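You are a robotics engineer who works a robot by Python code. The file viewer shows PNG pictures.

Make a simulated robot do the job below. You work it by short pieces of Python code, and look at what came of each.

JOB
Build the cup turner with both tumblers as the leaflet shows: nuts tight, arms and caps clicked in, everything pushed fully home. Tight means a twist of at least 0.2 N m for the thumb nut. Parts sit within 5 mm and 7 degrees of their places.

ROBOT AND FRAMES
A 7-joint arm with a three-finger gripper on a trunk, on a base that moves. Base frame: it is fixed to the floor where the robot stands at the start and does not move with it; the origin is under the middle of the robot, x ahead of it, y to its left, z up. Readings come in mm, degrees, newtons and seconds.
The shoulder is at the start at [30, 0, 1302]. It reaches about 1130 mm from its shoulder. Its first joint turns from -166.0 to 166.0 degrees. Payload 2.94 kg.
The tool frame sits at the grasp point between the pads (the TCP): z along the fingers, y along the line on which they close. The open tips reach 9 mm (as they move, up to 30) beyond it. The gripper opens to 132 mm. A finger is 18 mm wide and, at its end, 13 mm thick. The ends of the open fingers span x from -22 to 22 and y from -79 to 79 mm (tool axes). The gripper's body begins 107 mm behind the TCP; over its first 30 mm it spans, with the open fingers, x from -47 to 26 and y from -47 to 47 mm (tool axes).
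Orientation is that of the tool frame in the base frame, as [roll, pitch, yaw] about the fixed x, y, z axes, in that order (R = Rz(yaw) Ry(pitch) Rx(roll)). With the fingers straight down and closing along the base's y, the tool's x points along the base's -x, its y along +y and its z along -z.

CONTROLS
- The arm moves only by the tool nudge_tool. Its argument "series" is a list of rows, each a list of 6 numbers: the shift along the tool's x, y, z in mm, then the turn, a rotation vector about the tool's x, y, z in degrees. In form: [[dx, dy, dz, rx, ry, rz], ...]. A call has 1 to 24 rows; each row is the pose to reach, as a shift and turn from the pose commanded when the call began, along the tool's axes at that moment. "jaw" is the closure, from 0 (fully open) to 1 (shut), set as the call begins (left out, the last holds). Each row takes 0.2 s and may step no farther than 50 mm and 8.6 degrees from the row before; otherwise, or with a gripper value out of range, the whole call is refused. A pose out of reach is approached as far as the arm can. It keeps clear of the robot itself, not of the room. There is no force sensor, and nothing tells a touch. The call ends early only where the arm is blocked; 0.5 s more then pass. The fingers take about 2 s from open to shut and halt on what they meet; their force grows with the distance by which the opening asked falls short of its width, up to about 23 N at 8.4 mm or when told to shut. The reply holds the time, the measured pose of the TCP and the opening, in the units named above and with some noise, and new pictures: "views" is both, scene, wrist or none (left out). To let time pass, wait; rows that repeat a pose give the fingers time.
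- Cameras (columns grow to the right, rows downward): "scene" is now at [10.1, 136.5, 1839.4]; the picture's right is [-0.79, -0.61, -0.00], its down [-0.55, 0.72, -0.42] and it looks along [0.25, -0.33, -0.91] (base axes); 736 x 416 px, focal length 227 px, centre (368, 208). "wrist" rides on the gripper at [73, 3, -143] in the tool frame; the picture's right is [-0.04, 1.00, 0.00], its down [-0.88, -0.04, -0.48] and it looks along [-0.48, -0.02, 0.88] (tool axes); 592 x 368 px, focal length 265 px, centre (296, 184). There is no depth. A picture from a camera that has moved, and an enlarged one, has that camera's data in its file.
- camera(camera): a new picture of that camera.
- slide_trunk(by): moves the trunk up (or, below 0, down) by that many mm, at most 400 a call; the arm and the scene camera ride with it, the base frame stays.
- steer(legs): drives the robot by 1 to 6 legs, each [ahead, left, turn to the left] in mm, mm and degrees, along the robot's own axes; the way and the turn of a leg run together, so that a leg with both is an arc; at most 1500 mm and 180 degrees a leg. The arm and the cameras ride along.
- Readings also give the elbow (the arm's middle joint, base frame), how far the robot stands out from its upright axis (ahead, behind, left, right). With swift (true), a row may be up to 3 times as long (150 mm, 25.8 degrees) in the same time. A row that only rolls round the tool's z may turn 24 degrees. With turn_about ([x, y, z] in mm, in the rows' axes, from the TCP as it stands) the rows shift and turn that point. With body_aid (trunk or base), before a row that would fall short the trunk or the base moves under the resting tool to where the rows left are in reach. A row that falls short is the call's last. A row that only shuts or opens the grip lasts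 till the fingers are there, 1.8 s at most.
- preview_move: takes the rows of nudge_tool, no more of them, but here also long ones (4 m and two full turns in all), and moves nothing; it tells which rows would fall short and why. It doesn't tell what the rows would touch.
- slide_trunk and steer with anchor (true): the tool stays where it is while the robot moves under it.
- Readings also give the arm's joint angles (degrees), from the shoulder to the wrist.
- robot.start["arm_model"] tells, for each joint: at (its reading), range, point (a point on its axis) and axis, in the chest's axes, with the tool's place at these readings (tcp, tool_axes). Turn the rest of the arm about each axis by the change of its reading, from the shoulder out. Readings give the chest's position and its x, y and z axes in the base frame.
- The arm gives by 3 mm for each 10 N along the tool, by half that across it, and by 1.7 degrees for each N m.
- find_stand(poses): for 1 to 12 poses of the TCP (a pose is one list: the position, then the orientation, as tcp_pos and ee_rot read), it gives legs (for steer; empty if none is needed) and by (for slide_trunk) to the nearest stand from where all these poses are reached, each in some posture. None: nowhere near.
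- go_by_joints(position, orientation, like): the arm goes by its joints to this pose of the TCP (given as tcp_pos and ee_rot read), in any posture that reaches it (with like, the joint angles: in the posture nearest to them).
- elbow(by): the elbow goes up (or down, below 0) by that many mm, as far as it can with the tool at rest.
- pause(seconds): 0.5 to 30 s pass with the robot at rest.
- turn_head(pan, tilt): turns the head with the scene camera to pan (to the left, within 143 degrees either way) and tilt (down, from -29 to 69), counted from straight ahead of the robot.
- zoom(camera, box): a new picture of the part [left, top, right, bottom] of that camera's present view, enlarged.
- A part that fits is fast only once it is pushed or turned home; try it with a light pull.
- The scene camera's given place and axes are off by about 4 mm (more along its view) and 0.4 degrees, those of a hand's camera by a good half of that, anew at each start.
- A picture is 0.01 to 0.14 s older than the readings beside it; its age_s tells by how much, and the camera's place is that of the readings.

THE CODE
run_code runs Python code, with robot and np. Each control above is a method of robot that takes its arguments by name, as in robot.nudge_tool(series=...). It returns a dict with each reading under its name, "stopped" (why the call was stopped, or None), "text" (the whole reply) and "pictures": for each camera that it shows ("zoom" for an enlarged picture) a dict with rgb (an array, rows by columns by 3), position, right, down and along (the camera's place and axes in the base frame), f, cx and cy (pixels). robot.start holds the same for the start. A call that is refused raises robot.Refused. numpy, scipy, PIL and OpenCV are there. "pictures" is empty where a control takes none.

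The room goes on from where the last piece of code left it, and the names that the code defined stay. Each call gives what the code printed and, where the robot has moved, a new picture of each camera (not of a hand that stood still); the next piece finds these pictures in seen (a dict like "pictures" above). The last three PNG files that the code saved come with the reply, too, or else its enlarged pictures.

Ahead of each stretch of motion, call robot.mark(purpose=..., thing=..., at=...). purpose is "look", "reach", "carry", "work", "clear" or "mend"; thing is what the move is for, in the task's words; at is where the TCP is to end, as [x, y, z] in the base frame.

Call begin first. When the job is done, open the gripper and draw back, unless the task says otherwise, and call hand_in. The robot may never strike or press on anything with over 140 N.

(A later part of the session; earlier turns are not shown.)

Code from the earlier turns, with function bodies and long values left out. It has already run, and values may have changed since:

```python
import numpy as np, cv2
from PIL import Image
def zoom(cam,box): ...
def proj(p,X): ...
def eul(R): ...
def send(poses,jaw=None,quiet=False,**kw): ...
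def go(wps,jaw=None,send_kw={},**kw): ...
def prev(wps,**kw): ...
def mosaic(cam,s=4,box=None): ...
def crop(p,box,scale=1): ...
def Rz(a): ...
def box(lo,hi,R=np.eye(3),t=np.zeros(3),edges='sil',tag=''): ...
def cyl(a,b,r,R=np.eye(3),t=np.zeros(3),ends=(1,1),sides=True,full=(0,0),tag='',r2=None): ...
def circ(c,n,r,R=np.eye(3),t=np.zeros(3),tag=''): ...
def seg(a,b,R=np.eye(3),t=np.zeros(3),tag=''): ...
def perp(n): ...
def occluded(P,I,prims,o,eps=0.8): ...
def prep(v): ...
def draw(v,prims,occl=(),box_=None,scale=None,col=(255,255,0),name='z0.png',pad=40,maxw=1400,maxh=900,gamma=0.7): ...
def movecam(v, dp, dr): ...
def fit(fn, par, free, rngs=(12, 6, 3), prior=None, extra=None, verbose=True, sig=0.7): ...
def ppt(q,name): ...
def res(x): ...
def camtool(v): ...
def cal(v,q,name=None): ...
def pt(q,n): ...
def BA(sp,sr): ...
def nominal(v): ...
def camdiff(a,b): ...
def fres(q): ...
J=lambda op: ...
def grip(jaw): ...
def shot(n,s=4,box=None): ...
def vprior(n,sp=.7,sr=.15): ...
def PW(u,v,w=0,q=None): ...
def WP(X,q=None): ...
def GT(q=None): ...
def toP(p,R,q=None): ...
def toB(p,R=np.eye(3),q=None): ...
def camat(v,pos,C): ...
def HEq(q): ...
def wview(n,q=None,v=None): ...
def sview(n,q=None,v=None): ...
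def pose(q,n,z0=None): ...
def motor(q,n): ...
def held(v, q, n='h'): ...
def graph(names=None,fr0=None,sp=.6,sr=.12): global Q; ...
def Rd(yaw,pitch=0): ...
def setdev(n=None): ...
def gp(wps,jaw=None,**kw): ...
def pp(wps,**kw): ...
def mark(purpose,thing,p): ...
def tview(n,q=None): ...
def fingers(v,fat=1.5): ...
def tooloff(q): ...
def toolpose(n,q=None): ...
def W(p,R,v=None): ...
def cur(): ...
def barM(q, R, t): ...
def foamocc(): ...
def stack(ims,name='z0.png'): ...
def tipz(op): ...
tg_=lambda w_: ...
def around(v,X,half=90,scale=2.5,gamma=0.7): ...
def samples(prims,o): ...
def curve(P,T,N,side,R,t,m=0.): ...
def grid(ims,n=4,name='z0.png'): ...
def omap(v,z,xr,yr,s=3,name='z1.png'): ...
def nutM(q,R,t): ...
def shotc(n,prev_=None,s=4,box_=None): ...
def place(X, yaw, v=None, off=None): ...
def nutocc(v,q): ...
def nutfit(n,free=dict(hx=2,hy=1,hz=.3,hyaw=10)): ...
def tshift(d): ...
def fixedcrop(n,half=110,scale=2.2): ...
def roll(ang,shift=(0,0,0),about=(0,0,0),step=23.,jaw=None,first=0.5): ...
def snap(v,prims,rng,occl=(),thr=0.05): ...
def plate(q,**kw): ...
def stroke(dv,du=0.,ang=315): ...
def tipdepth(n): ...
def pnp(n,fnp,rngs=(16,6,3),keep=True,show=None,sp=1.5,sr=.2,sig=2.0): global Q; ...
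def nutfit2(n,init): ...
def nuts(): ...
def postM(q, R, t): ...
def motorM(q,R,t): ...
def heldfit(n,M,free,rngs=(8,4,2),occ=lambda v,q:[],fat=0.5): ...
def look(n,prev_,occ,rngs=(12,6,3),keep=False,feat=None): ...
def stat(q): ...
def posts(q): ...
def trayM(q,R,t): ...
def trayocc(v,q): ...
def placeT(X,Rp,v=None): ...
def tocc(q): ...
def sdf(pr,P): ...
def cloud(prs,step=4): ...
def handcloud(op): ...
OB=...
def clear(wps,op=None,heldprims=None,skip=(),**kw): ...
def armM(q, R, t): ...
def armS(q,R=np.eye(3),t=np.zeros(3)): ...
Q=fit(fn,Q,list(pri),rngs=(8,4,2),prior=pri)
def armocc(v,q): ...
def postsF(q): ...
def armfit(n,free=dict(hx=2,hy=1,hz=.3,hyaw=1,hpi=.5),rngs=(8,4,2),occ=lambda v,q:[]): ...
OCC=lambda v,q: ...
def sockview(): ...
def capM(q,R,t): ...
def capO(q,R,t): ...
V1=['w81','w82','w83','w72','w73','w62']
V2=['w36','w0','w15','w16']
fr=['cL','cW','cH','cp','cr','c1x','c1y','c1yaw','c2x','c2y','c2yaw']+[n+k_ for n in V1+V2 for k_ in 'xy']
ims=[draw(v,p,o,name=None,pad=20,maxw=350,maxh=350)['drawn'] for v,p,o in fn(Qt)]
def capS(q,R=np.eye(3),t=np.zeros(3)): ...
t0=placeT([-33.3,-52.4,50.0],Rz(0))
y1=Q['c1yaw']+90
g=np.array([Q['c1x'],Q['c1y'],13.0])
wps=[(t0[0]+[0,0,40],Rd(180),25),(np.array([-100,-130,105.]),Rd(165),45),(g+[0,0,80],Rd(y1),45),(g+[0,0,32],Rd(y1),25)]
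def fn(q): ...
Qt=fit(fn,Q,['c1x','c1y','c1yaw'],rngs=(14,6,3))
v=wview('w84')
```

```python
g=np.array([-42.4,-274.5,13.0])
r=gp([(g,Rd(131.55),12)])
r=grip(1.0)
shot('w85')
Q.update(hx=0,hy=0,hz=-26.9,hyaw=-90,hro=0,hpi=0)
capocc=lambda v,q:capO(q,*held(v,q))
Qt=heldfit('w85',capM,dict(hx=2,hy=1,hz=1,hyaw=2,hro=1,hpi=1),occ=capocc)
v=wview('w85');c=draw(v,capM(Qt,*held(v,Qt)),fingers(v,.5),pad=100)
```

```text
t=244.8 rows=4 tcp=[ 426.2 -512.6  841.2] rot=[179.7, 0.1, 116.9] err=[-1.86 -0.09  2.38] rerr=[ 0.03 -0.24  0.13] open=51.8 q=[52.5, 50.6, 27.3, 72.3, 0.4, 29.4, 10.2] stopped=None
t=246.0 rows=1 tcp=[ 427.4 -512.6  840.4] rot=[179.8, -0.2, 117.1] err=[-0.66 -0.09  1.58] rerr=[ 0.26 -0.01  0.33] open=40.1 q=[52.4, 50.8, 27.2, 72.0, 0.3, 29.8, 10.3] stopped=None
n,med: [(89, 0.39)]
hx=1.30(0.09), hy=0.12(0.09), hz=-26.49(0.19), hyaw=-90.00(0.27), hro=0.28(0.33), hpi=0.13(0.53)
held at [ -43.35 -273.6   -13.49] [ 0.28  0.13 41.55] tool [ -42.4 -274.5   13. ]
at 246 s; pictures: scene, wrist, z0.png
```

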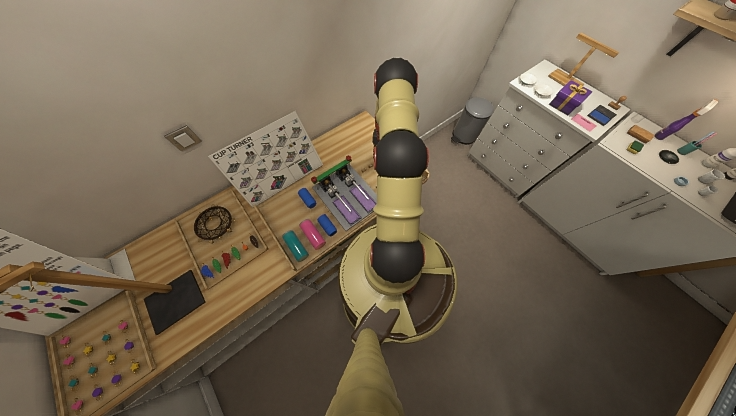

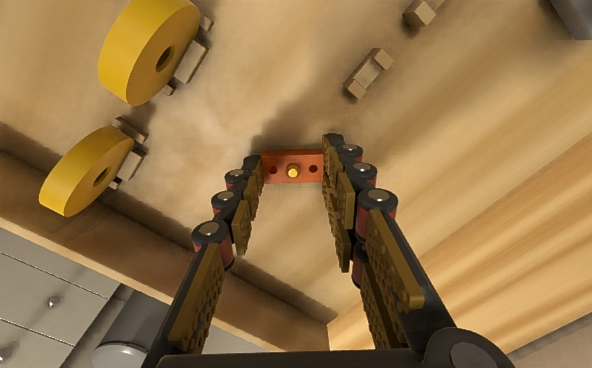

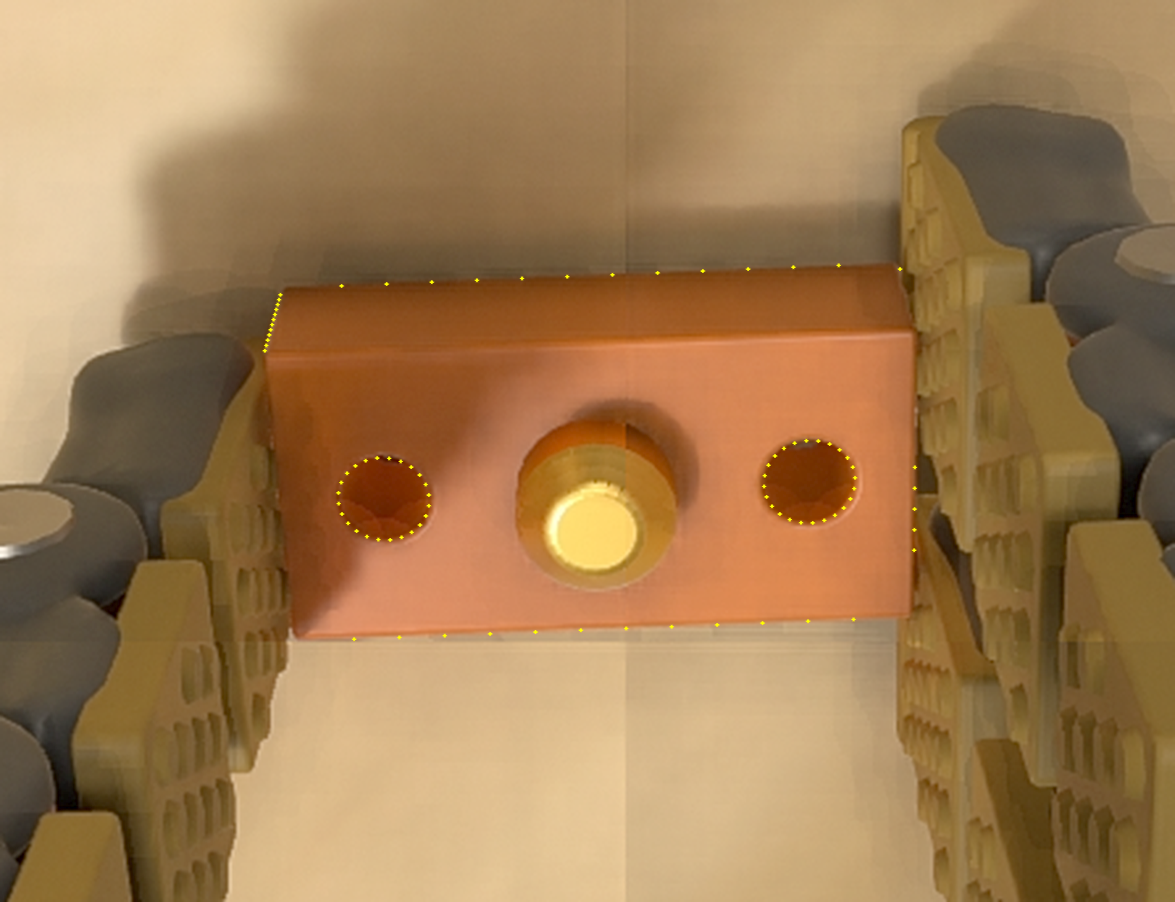

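```python
Q.update({k_:Qt[k_] for k_ in ('hx','hy','hz','hyaw')})
OB.pop('cap1',None)
p0=cur()[0]
wps=[(p0+[0,0,35],Rd(131.55),22),placeT([-65,-170,75],Rz(62),45),placeT([-73,-60,88],Rz(80),45),placeT([-73,52.1,86],Rz(90.2),40),placeT([-73,52.1,69],Rz(90.2),12)]
b=clear(wps,heldprims=capS(Q),blend=20,skip=('floor',))
if min(x[0] for x in b.values())>3:
    mark('carry','first cap',placeT([-73,52.1,57],Rz(90))[0])
    r=gp(wps,blend=20)
    OCC2=lambda v,q:tocc(q)+capS(q,*held(v,q))+posts(q)+OB['armL']+OB['armR']
    look('w86',None,OCC2)
    Qt=heldfit('w86',capM,dict(hx=1,hy=.5,hz=.5,hyaw=1,hro=1,hpi=1),occ=capocc)
    v=wview('w86');c=draw(v,capM(Qt,*held(v,Qt))+postM(Q,*pose(Q,'pL')),fingers(v,.5)+OB['armL'],pad=100)
```

```text
rows 12 near: {('part', 'posts'): (7.5, 12.0), ('hand', 'posts'): (9.9, 12.0)}
t=248.8 rows=12 tcp=[ 481.8 -188.2  920.6] rot=[179.7, -0.1, 165.4] err=[-1.74  0.62 -0.85] rerr=[ 0.3   0.09 -0.01] open=40.1 q=[22.8, 25.4, 37.0, 99.0, 1.1, 18.5, -9.3] stopped=None
n,med: [(304, 0.27)]
w86x=1.07(0.19), w86y=-0.38(0.11), w86z=-1.41(0.18), w86a=0.24(0.08), w86b=0.00(0.11), w86c=-0.24(0.05)
n,med: [(89, 0.35)]
hx=1.38(0.09), hy=-0.15(0.08), hz=-26.46(0.18), hyaw=-89.66(0.23), hro=0.49(0.34), hpi=-1.14(0.45)
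held at [-72.02  52.09  67.63] [ 0.49 -1.38 90.29] tool [-70.63  51.84  94.08]
at 249 s; pictures: scene, wrist, z0.png
```

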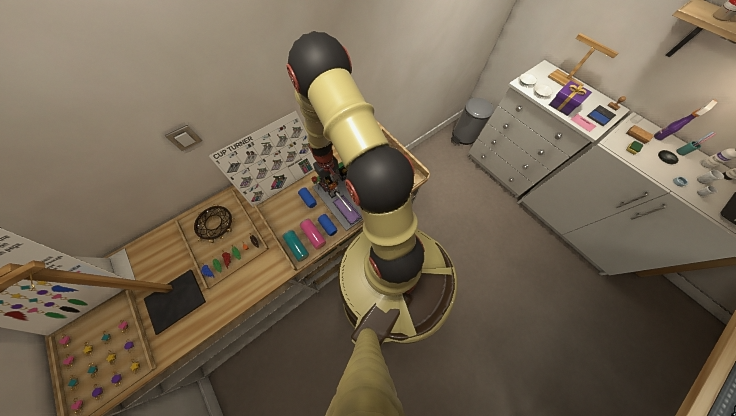

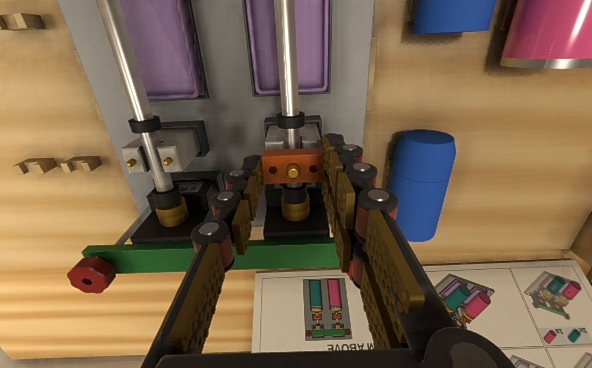

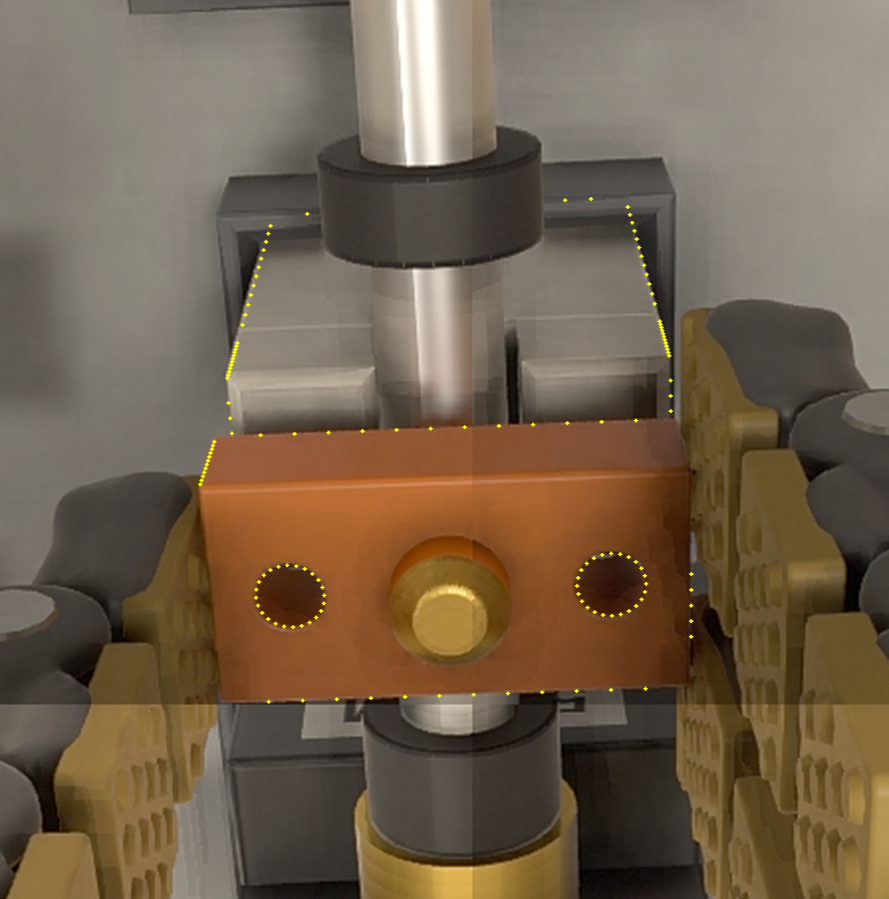

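```python
Q.update({k_:Qt[k_] for k_ in ('hx','hy','hz','hyaw')})
setdev('w86')
def capview():
    Z=zoom('wrist',[243,110,343,200]);im=Image.fromarray((255*(np.array(Z['rgb'])/255.)**.7).astype(np.uint8));return np.array(im)
wps=[placeT([-73.1,52.15,65.5],Rz(90.3),3),placeT([-73.1,52.15,59.5],Rz(90.3),3)]
r=gp(wps,blend=1)
look('w87','w86',OCC2)
Qt=heldfit('w87',capM,dict(hx=1,hy=.5,hz=1,hyaw=1,hro=1,hpi=1),occ=capocc)
v=wview('w87');c=draw(v,capM(Qt,*held(v,Qt))+postM(Q,*pose(Q,'pL')),fingers(v,.5)+OB['armL'],pad=100)
```

```text
t=250.1 rows=4 tcp=[ 481.3 -187.1  915.4] rot=[-179.5, 0.0, 165.3] err=[-1.25  1.28  2.08] rerr=[-0.27  0.14 -0.12] open=40.1 q=[22.5, 26.1, 37.4, 98.7, -1.1, 17.6, -6.7] stopped=None
n,med: [(305, 0.24)]
w87x=0.97(0.18), w87y=-0.57(0.11), w87z=-0.19(0.17), w87a=-0.16(0.08), w87b=-0.06(0.11), w87c=-0.27(0.05)
n,med: [(89, 0.28)]
hx=1.35(0.09), hy=-0.17(0.08), hz=-26.49(0.19), hyaw=-89.45(0.22), hro=0.36(0.32), hpi=-1.34(0.44)
held at [-73.13  51.8   60.68] [ 0.3  -0.95 90.48] tool [-71.81  51.81  87.18]
at 250 s; pictures: scene, wrist, z0.png
```

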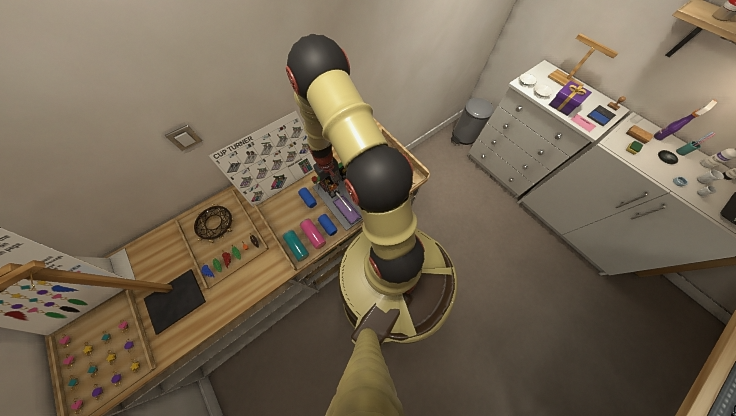

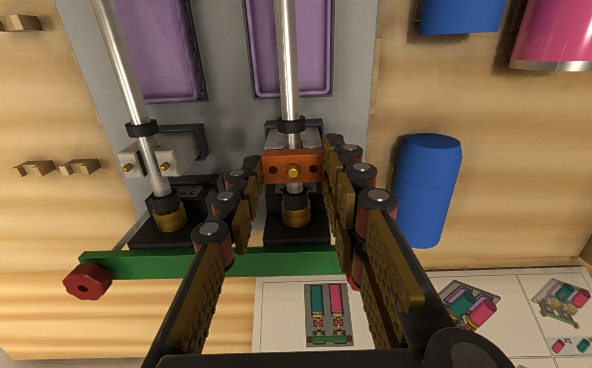

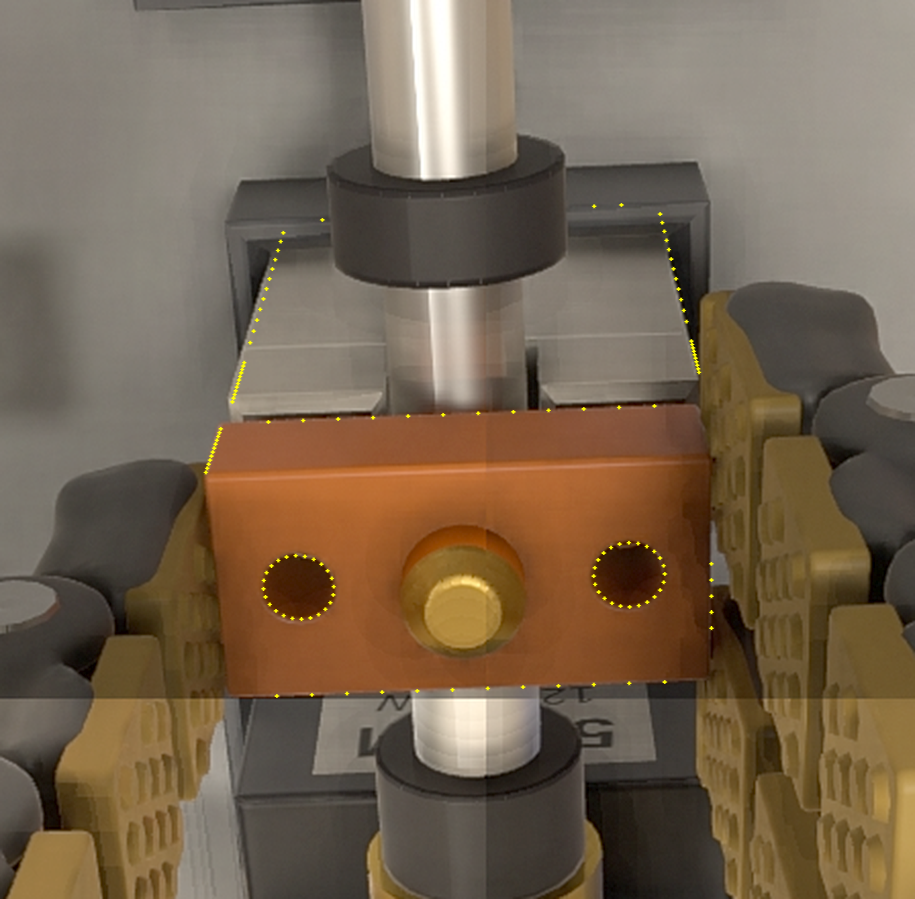

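```python
setdev('w87')
tg=placeT([-73.1,52.0,51.5],Rz(90.3),3)
mark('work','first cap (press to click)',tg[0])
r=gp([tg])
look('w88','w87',OCC2)
Qt=heldfit('w88',capM,dict(hx=1,hy=.5,hz=2,hyaw=1,hro=1,hpi=1),occ=capocc)
v=wview('w88');c=draw(v,capM(Qt,*held(v,Qt))+postM(Q,*pose(Q,'pL')),fingers(v,.5)+OB['armL'],pad=100)
```

```text
t=251.2 rows=5 tcp=[ 481.7 -187.   912.1] rot=[179.9, 0.0, 165.5] err=[-0.97  1.37  8.  ] rerr=[-0.09  0.03  0.05] open=40.1 q=[22.8, 26.8, 37.4, 98.1, 0.6, 17.6, -8.7] stopped=None
n,med: [(297, 0.24)]
w88x=1.16(0.17), w88y=-0.73(0.10), w88z=5.44(0.17), w88a=-0.05(0.08), w88b=-0.07(0.11), w88c=-0.25(0.05)
n,med: [(89, 0.36)]
hx=1.21(0.10), hy=-0.11(0.08), hz=-26.74(0.20), hyaw=-89.52(0.23), hro=-0.06(0.34), hpi=-1.06(0.45)
held at [-72.72  51.86  56.85] [-0.07 -1.17 90.47] tool [-71.52  51.7   83.59]
at 251 s; pictures: scene, wrist, z0.png
```

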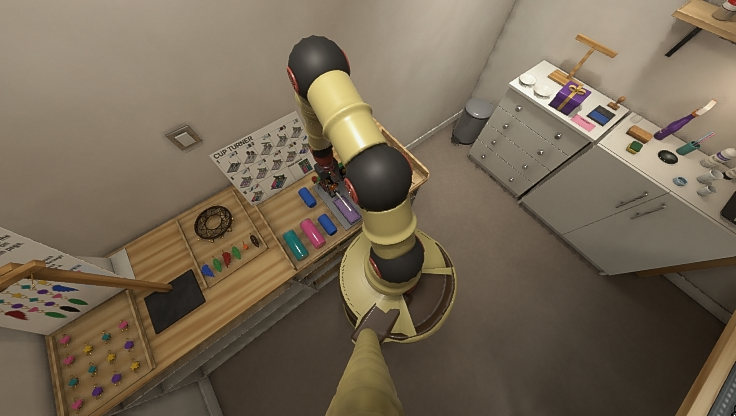

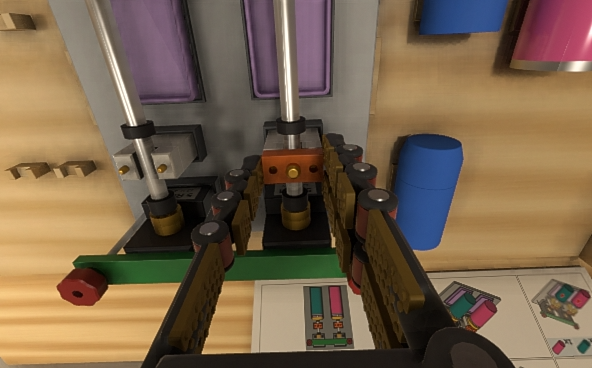

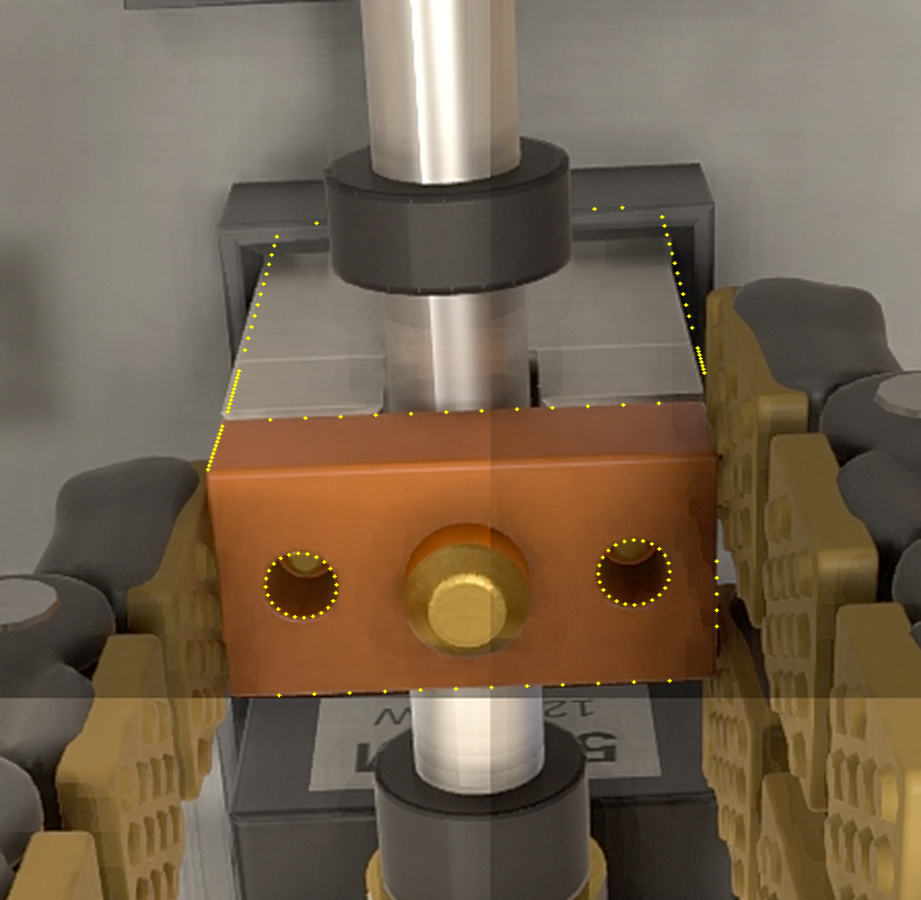

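```python
s0=capview()
tg=placeT([-73.1,52.0,60.3],Rz(90.3),4)
mark('work','first cap (light pull check)',tg[0])
r=gp([tg])
s1=capview()
grid([s0,s1],2)
```

```text
t=252.3 rows=4 tcp=[ 481.6 -186.7  913. ] rot=[179.8, 0.1, 165.5] err=[-1.06  1.67  0.1 ] rerr=[-0.01 -0.09  0.05] open=40.1 q=[22.9, 26.2, 37.5, 98.6, 1.0, 17.4, -9.2] stopped=None
at 252 s; pictures: scene, wrist, z0.png
```

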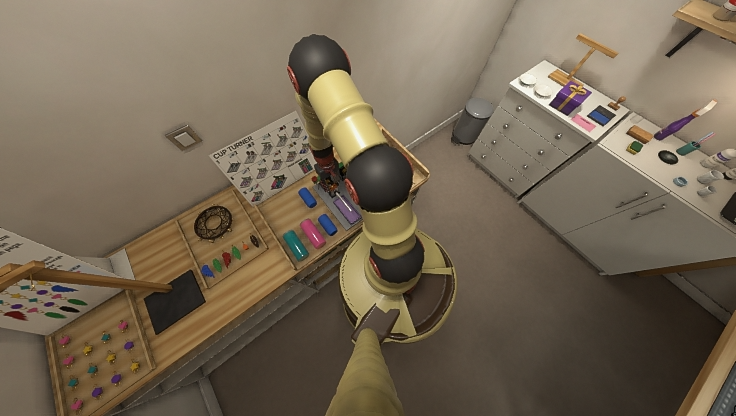

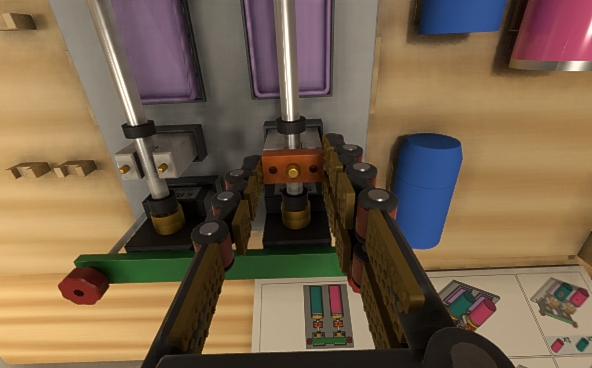

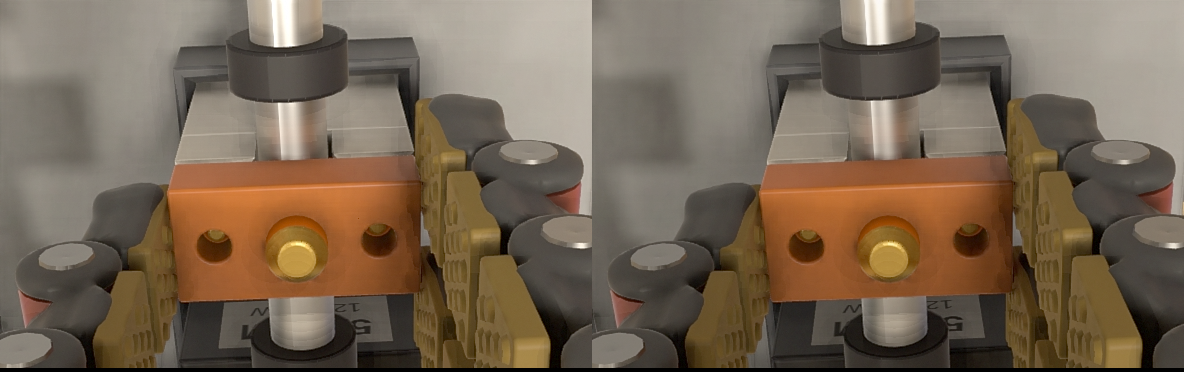

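```python
tg=placeT([-73.1,52.0,62.8],Rz(90.3),4)
r=gp([tg])
s2=capview()
grid([s0,s2],2)
```

```text
t=253.0 rows=1 tcp=[ 481.1 -188.2  916.9] rot=[179.9, 0.1, 165.5] err=[-1.55  0.17  1.5 ] rerr=[-0.11 -0.07  0.05] open=40.1 q=[22.8, 25.8, 37.3, 98.8, 0.4, 17.7, -8.5] stopped=None
at 253 s; pictures: scene, wrist, z0.png
```

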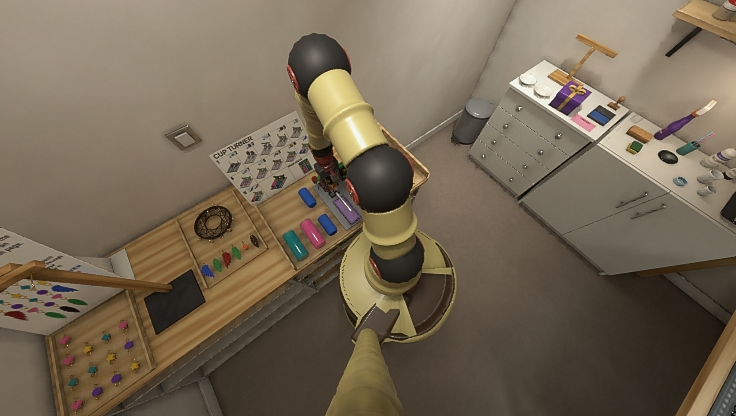

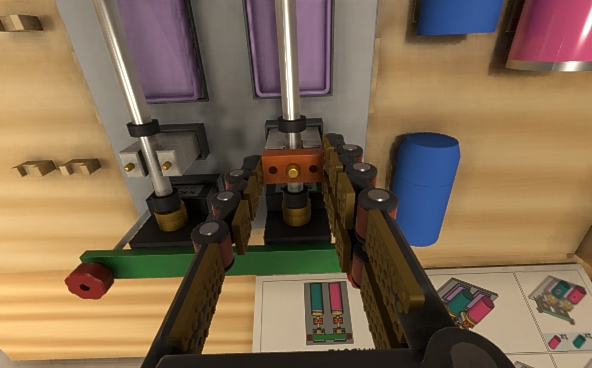

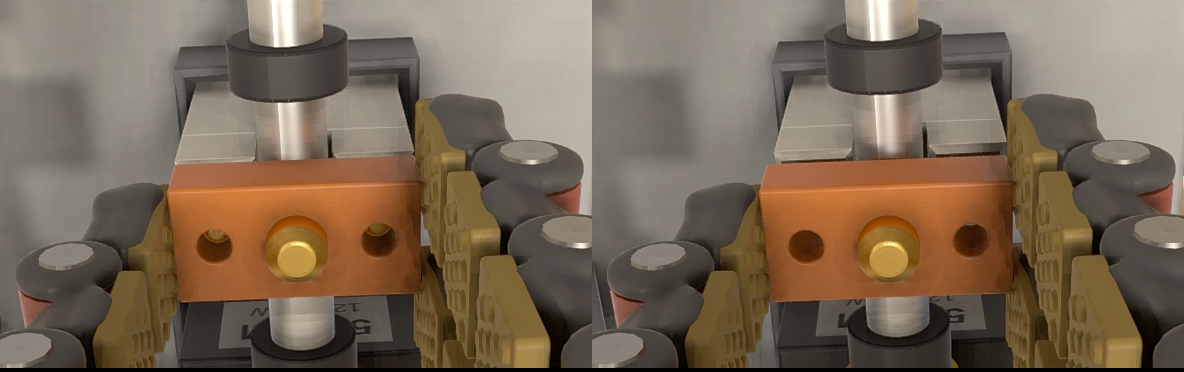

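```python
mark('work','first cap (press to click)',placeT([-73.0,52.2,56.7],Rz(90.3))[0])
r=gp([placeT([-73.0,52.2,56],Rz(90.3),3),placeT([-73.0,52.2,47.5],Rz(90.3),3)],blend=1)
s3=capview()
look('w89','w88',OCC2,rngs=(20,10,5,3))
Qt=heldfit('w89',capM,dict(hx=1,hy=.5,hz=2,hyaw=1,hro=1,hpi=1),occ=capocc)
grid([s0,s3],2)
```

```text
t=254.5 rows=7 tcp=[ 481.8 -187.8  910.9] rot=[-180.0, 0.1, 165.4] err=[-1.02  0.4  10.8 ] rerr=[-0.21 -0.04 -0.05] open=40.1 q=[22.7, 27.0, 37.4, 97.8, 0.3, 17.6, -8.3] stopped=None
n,med: [(298, 0.23)]
w89x=1.93(0.17), w89y=-0.85(0.10), w89z=9.13(0.16), w89a=-0.10(0.08), w89b=-0.13(0.11), w89c=-0.29(0.05)
n,med: [(89, 0.3)]
hx=1.33(0.09), hy=-0.14(0.08), hz=-26.37(0.19), hyaw=-89.52(0.23), hro=0.69(0.33), hpi=-1.24(0.45)
held at [-71.95  51.94  56.9 ] [ 0.62 -1.3  90.43] tool [-70.66  51.78  83.27]
at 255 s; pictures: scene, wrist, z0.png
```

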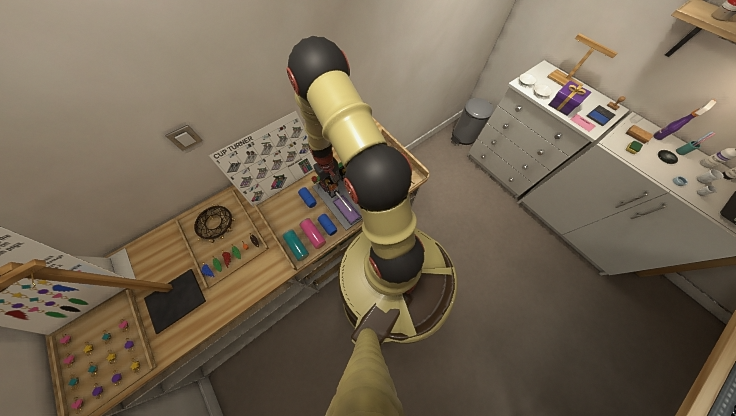

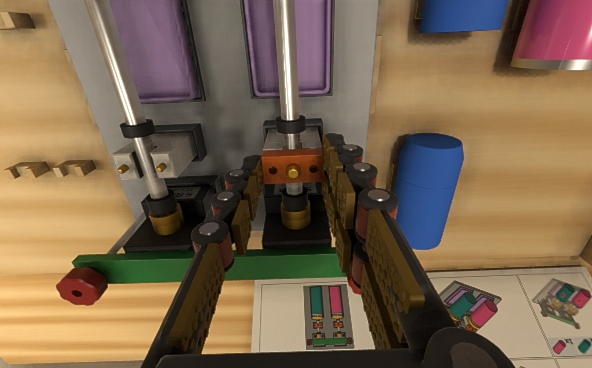

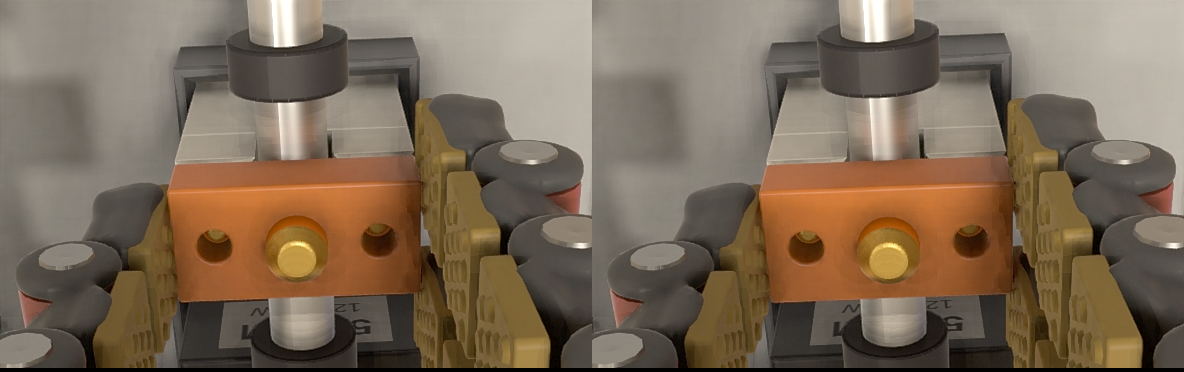

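```python
tg=placeT([-73.0,52.2,61.6],Rz(90.3),4)
mark('work','first cap (light pull check)',tg[0])
r=gp([tg])
s4=capview()
look('w90','w87',OCC2,rngs=(20,10,5,3))
Qt=heldfit('w90',capM,dict(hx=1,hy=.5,hz=2,hyaw=1,hro=1,hpi=1),occ=capocc)
grid([s3,s4],2)
```

```text
t=256.0 rows=5 tcp=[ 481.2 -188.5  914.6] rot=[179.9, 0.1, 165.5] err=[-1.6 -0.3  0.4] rerr=[-0.11 -0.07  0.05] open=40.1 q=[22.8, 26.0, 37.4, 98.6, 0.5, 17.7, -8.6] stopped=None
n,med: [(304, 0.26)]
w90x=0.79(0.18), w90y=-1.18(0.11), w90z=-0.30(0.17), w90a=-0.09(0.08), w90b=-0.16(0.11), w90c=-0.28(0.05)
n,med: [(89, 0.3)]
hx=1.44(0.09), hy=-0.14(0.08), hz=-26.22(0.19), hyaw=-89.55(0.23), hro=1.51(0.32), hpi=-1.36(0.45)
held at [-73.18  51.61  61.72] [ 1.42 -1.42 90.41] tool [-71.79  51.44  87.94]
at 256 s; pictures: scene, wrist, z0.png
```

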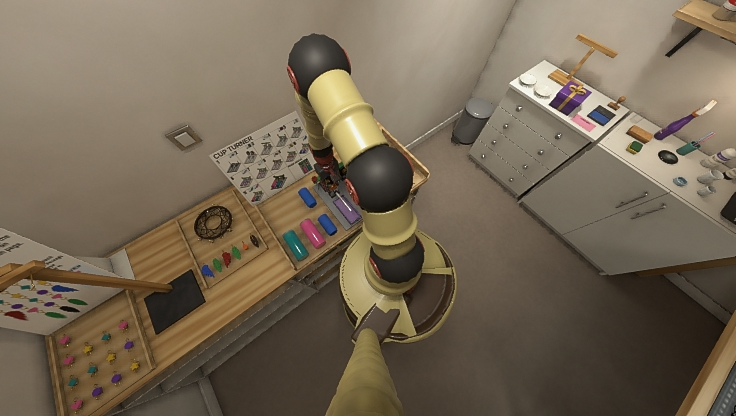

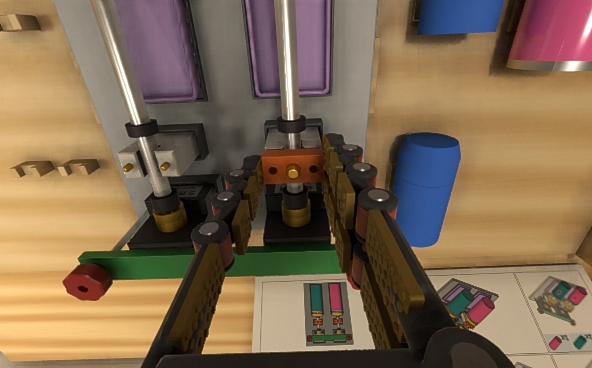

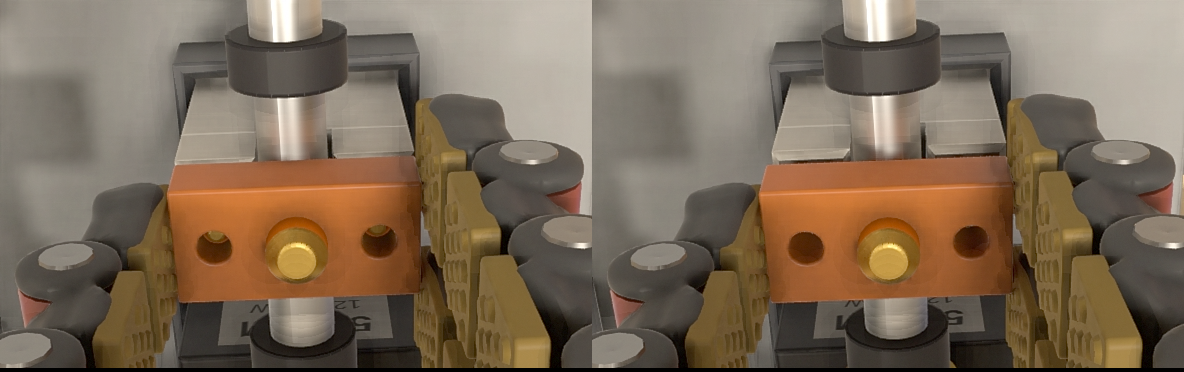

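```python
Q.update({k_:Qt[k_] for k_ in ('hx','hy','hz','hyaw')})
Q['hro']=1.0
mark('mend','first cap (press to click again)',placeT([-73.0,52.2,56.7],Rz(90.3))[0])
r=gp([placeT([-72.9,52.3,56.8],Rz(90.3),2.5)])
s5=capview()
look('w91','w87',OCC2,rngs=(20,10,5,3))
Qt=heldfit('w91',capM,dict(hx=1,hy=.5,hz=2,hyaw=1,hro=1,hpi=1),occ=capocc)
grid([s3,s5],2)
```

```text
t=257.1 rows=4 tcp=[ 481.4 -186.8  910.2] rot=[179.8, 0.7, 165.2] err=[-1.14  1.22  1.  ] rerr=[ 0.08  0.3  -0.14] open=40.1 q=[22.8, 26.2, 37.8, 98.6, 1.0, 16.5, -9.1] stopped=None
n,med: [(298, 0.24)]
w91x=1.29(0.17), w91y=-0.67(0.10), w91z=0.09(0.17), w91a=-0.02(0.08), w91b=0.14(0.11), w91c=-0.15(0.05)
n,med: [(89, 0.32)]
hx=1.34(0.09), hy=-0.10(0.08), hz=-26.31(0.19), hyaw=-89.55(0.23), hro=1.08(0.33), hpi=-1.21(0.45)
held at [-72.57  52.23  57.  ] [ 0.28 -1.36 90.44] tool [-71.6   52.06  83.32]
at 257 s; pictures: scene, wrist, z0.png
```

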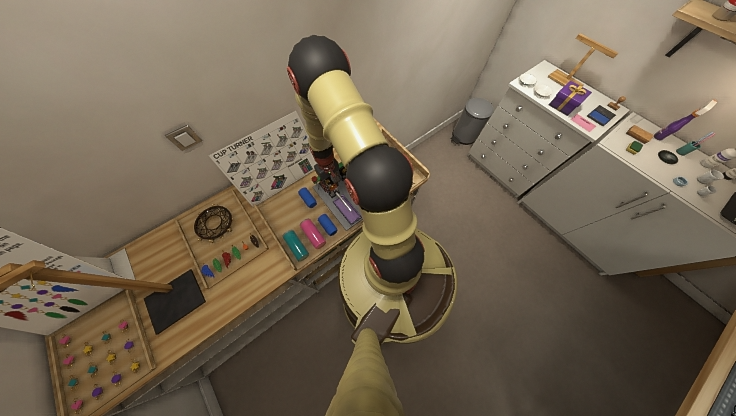

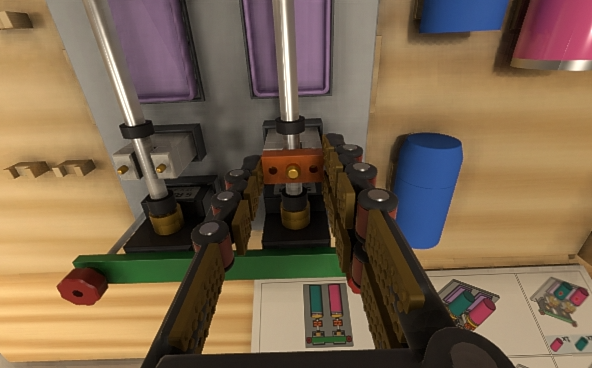

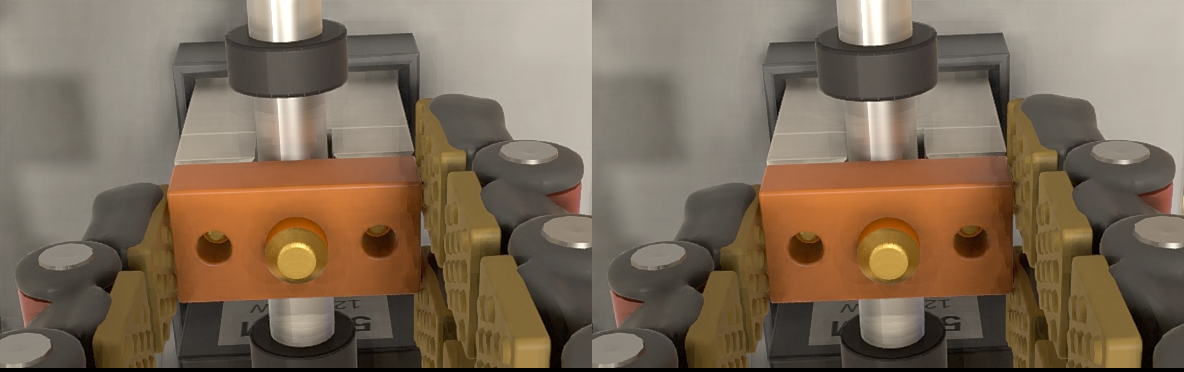

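```python
mark('work','first cap (press to click)',placeT([-73.0,52.2,56.7],Rz(90.3))[0])
r=gp([placeT([-72.9,52.3,49.0],Rz(90.3),3)])
s6=capview()
mark('work','first cap (light pull check)',placeT([-73.0,52.2,59],Rz(90.3))[0])
r=gp([placeT([-72.9,52.3,56.0],Rz(90.3),4),placeT([-72.9,52.3,59.3],Rz(90.3),1.5)],blend=0)
s7=capview()
look('w92','w87',OCC2,rngs=(20,10,5,3))
Qt=heldfit('w92',capM,dict(hx=1,hy=.5,hz=2,hyaw=1,hro=1,hpi=1),occ=capocc)
grid([s6,s7],2)
```

```text
t=258.0 rows=4 tcp=[ 481.3 -186.8  910. ] rot=[179.9, 0.8, 165.4] err=[-1.25  1.22  8.6 ] rerr=[-0.04  0.22  0.06] open=40.1 q=[22.8, 26.5, 37.8, 98.3, 0.9, 16.6, -8.9] stopped=None
t=259.3 rows=5 tcp=[ 481.4 -186.7  912.2] rot=[179.8, 0.7, 165.4] err=[-1.13  1.32  0.5 ] rerr=[0.08 0.3  0.06] open=40.1 q=[22.8, 25.9, 37.9, 98.8, 1.1, 16.4, -9.3] stopped=None
n,med: [(298, 0.23)]
w92x=0.69(0.17), w92y=-0.77(0.10), w92z=-1.57(0.17), w92a=-0.01(0.08), w92b=0.10(0.11), w92c=-0.10(0.05)
n,med: [(89, 0.26)]
hx=1.34(0.09), hy=-0.12(0.08), hz=-26.31(0.19), hyaw=-89.53(0.23), hro=1.14(0.33), hpi=-1.28(0.45)
held at [-73.16  52.14  57.83] [ 0.3  -1.43 90.51] tool [-72.2   51.96  84.16]
at 259 s; pictures: scene, wrist, z0.png
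```

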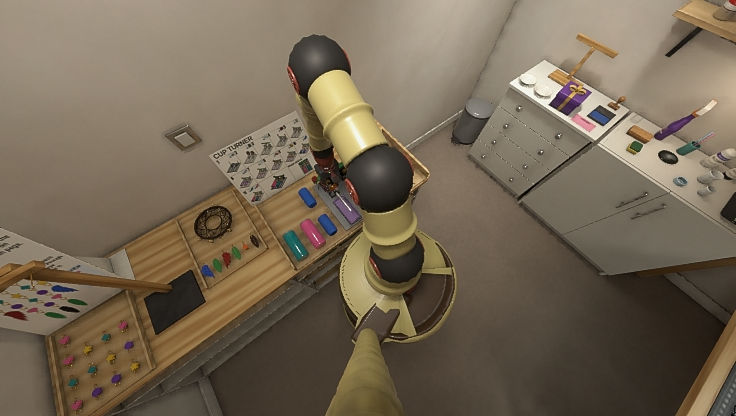

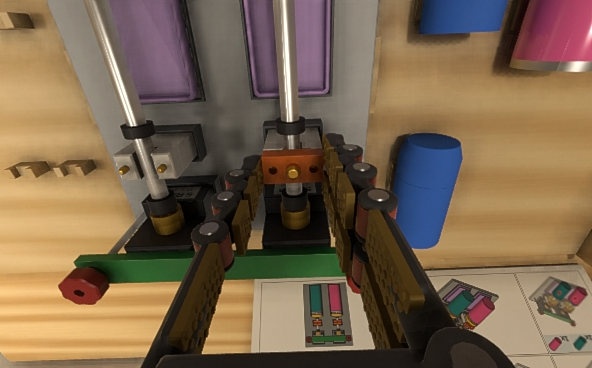

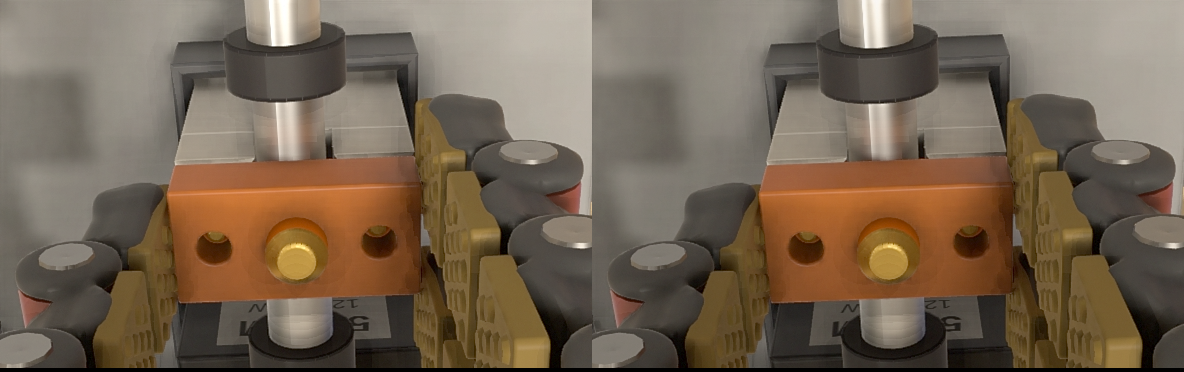

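```python
ims=[]
for n in ['w88','w89','w91','w92']:
    v=wview(n);R,t=held(v,Qt)
    a=proj(v,t+R@[0,0,6])
    c=crop(v,[a[0]-150,a[1]-130,a[0]+150,a[1]+70],2.3);ims.append((255*(c['rgb']/255.)**.55).astype(np.uint8))
grid(ims,2)
def prof(n,sg):
    v=wview(n);R,t=held(v,Qt);a=proj(v,t+R@[sg*13.3,0,11.6]);x=int(round(a[0]));y=int(round(a[1]))
    return v['rgb'][y-22:y+8,x-3:x+4,1].mean(1).round().astype(int)
for sg in (1,-1):
    for n in ['w88','w89','w91','w92']: print(n,prof(n,sg).tolist())
```

```text
w88 [37, 39, 36, 32, 32, 33, 32, 31, 29, 26, 25, 23, 19, 18, 19, 16, 3, 2, 4, 4, 4, 4, 5, 5, 4, 3, 4, 4, 5, 5]
w89 [38, 38, 39, 36, 34, 36, 35, 33, 31, 30, 28, 25, 24, 19, 21, 17, 4, 1, 3, 4, 3, 4, 4, 4, 3, 4, 3, 4, 5, 5]
w91 [37, 37, 37, 38, 33, 30, 29, 29, 27, 27, 27, 25, 23, 20, 17, 18, 15, 2, 2, 4, 3, 4, 3, 4, 4, 4, 5, 4, 4, 5]
w92 [37, 37, 36, 37, 33, 30, 28, 28, 27, 26, 26, 24, 22, 20, 17, 18, 14, 2, 2, 3, 4, 4, 4, 4, 3, 4, 4, 4, 4, 4]
w88 [61, 62, 59, 51, 67, 62, 59, 60, 58, 57, 58, 56, 48, 32, 32, 34, 16, 10, 11, 11, 12, 12, 12, 12, 12, 12, 12, 12, 13, 13]
w89 [68, 69, 71, 67, 64, 63, 60, 61, 61, 61, 61, 61, 60, 52, 37, 34, 27, 14, 13, 14, 14, 15, 14, 13, 14, 13, 13, 14, 14, 14]
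w91 [67, 67, 69, 66, 59, 53, 55, 59, 59, 59, 60, 60, 59, 51, 35, 32, 23, 10, 11, 11, 12, 12, 13, 12, 13, 13, 13, 13, 13, 13]
w92 [61, 61, 62, 60, 53, 49, 51, 53, 53, 54, 55, 55, 53, 43, 29, 28, 21, 9, 9, 10, 10, 10, 10, 10, 11, 11, 11, 11, 11, 11]
at 259 s; pictures: z0.png
```

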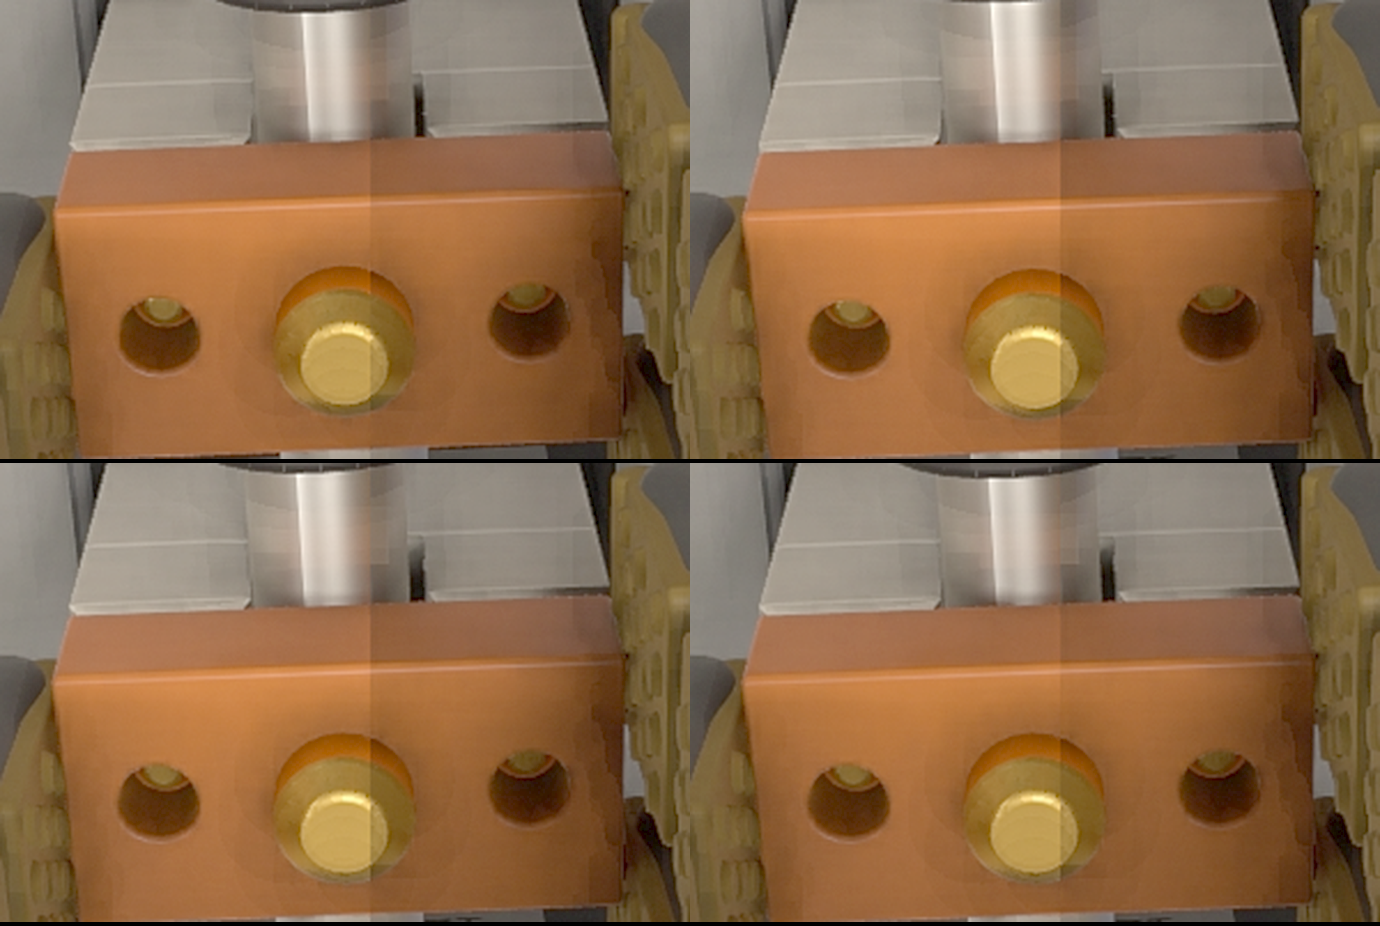

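```python
Q.update(cLx=-73.,cLy=52.1,cLz=56.8,cLyaw=90.4)
OB['capL']=capS(Q,*pose(Q,'cL'))
t0=placeT([-72.9,52.3,55.5],Rz(90.3))
y2=Q['c2yaw']+270;g=np.array([Q['c2x'],Q['c2y'],13.0])
wps=[(t0[0]+[0,0,35],Rd(180),22),(np.array([-170,-110,118.]),Rd(215),48),(g+[0,0,75],Rd(y2),45),(g+[0,0,32],Rd(y2),25)]
clear([t0]+wps+[(g,Rd(y2))],op=50,blend=25)
pp(wps+[(g,Rd(y2))])
```

```text
rows 13 near: {('hand', 'posts'): (8.0, 0.5), ('hand', 'capL'): (4.5, 0.5), ('hand', 'cap2'): (4.0, 12.6), ('hand', 'strip2'): (1.1, 13.0), ('hand', 'floor'): (1.9, 13.0)}
13 every row is in reach
at 259 s; pictures: scene, wrist
```

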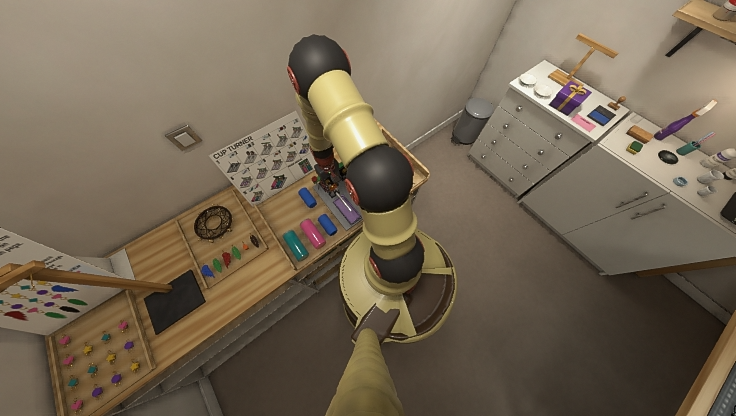

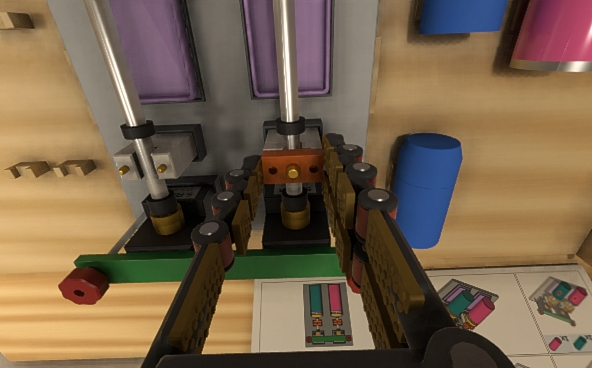

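```python
Q.update(sx0=-273.,sx1=-238.,sy0=-199.5,sy1=-191.,sz=-4.)
stripM=lambda q:[box([q['sx0'],q['sy0'],-13.9],[q['sx1'],q['sy1'],q['sz']],edges='sil')]
def wv(n): return wview(n,Qs)
Qs=dict(Q)
ims=[draw(wview(n),stripM(Q)+capM(Q,*pose(Q,'c2')),name=None,pad=40,maxw=690,maxh=440)['drawn'] for n in ['w0','w15','w36','w52']]
grid(ims,2)
```

```text
at 259 s; pictures: z0.png
```

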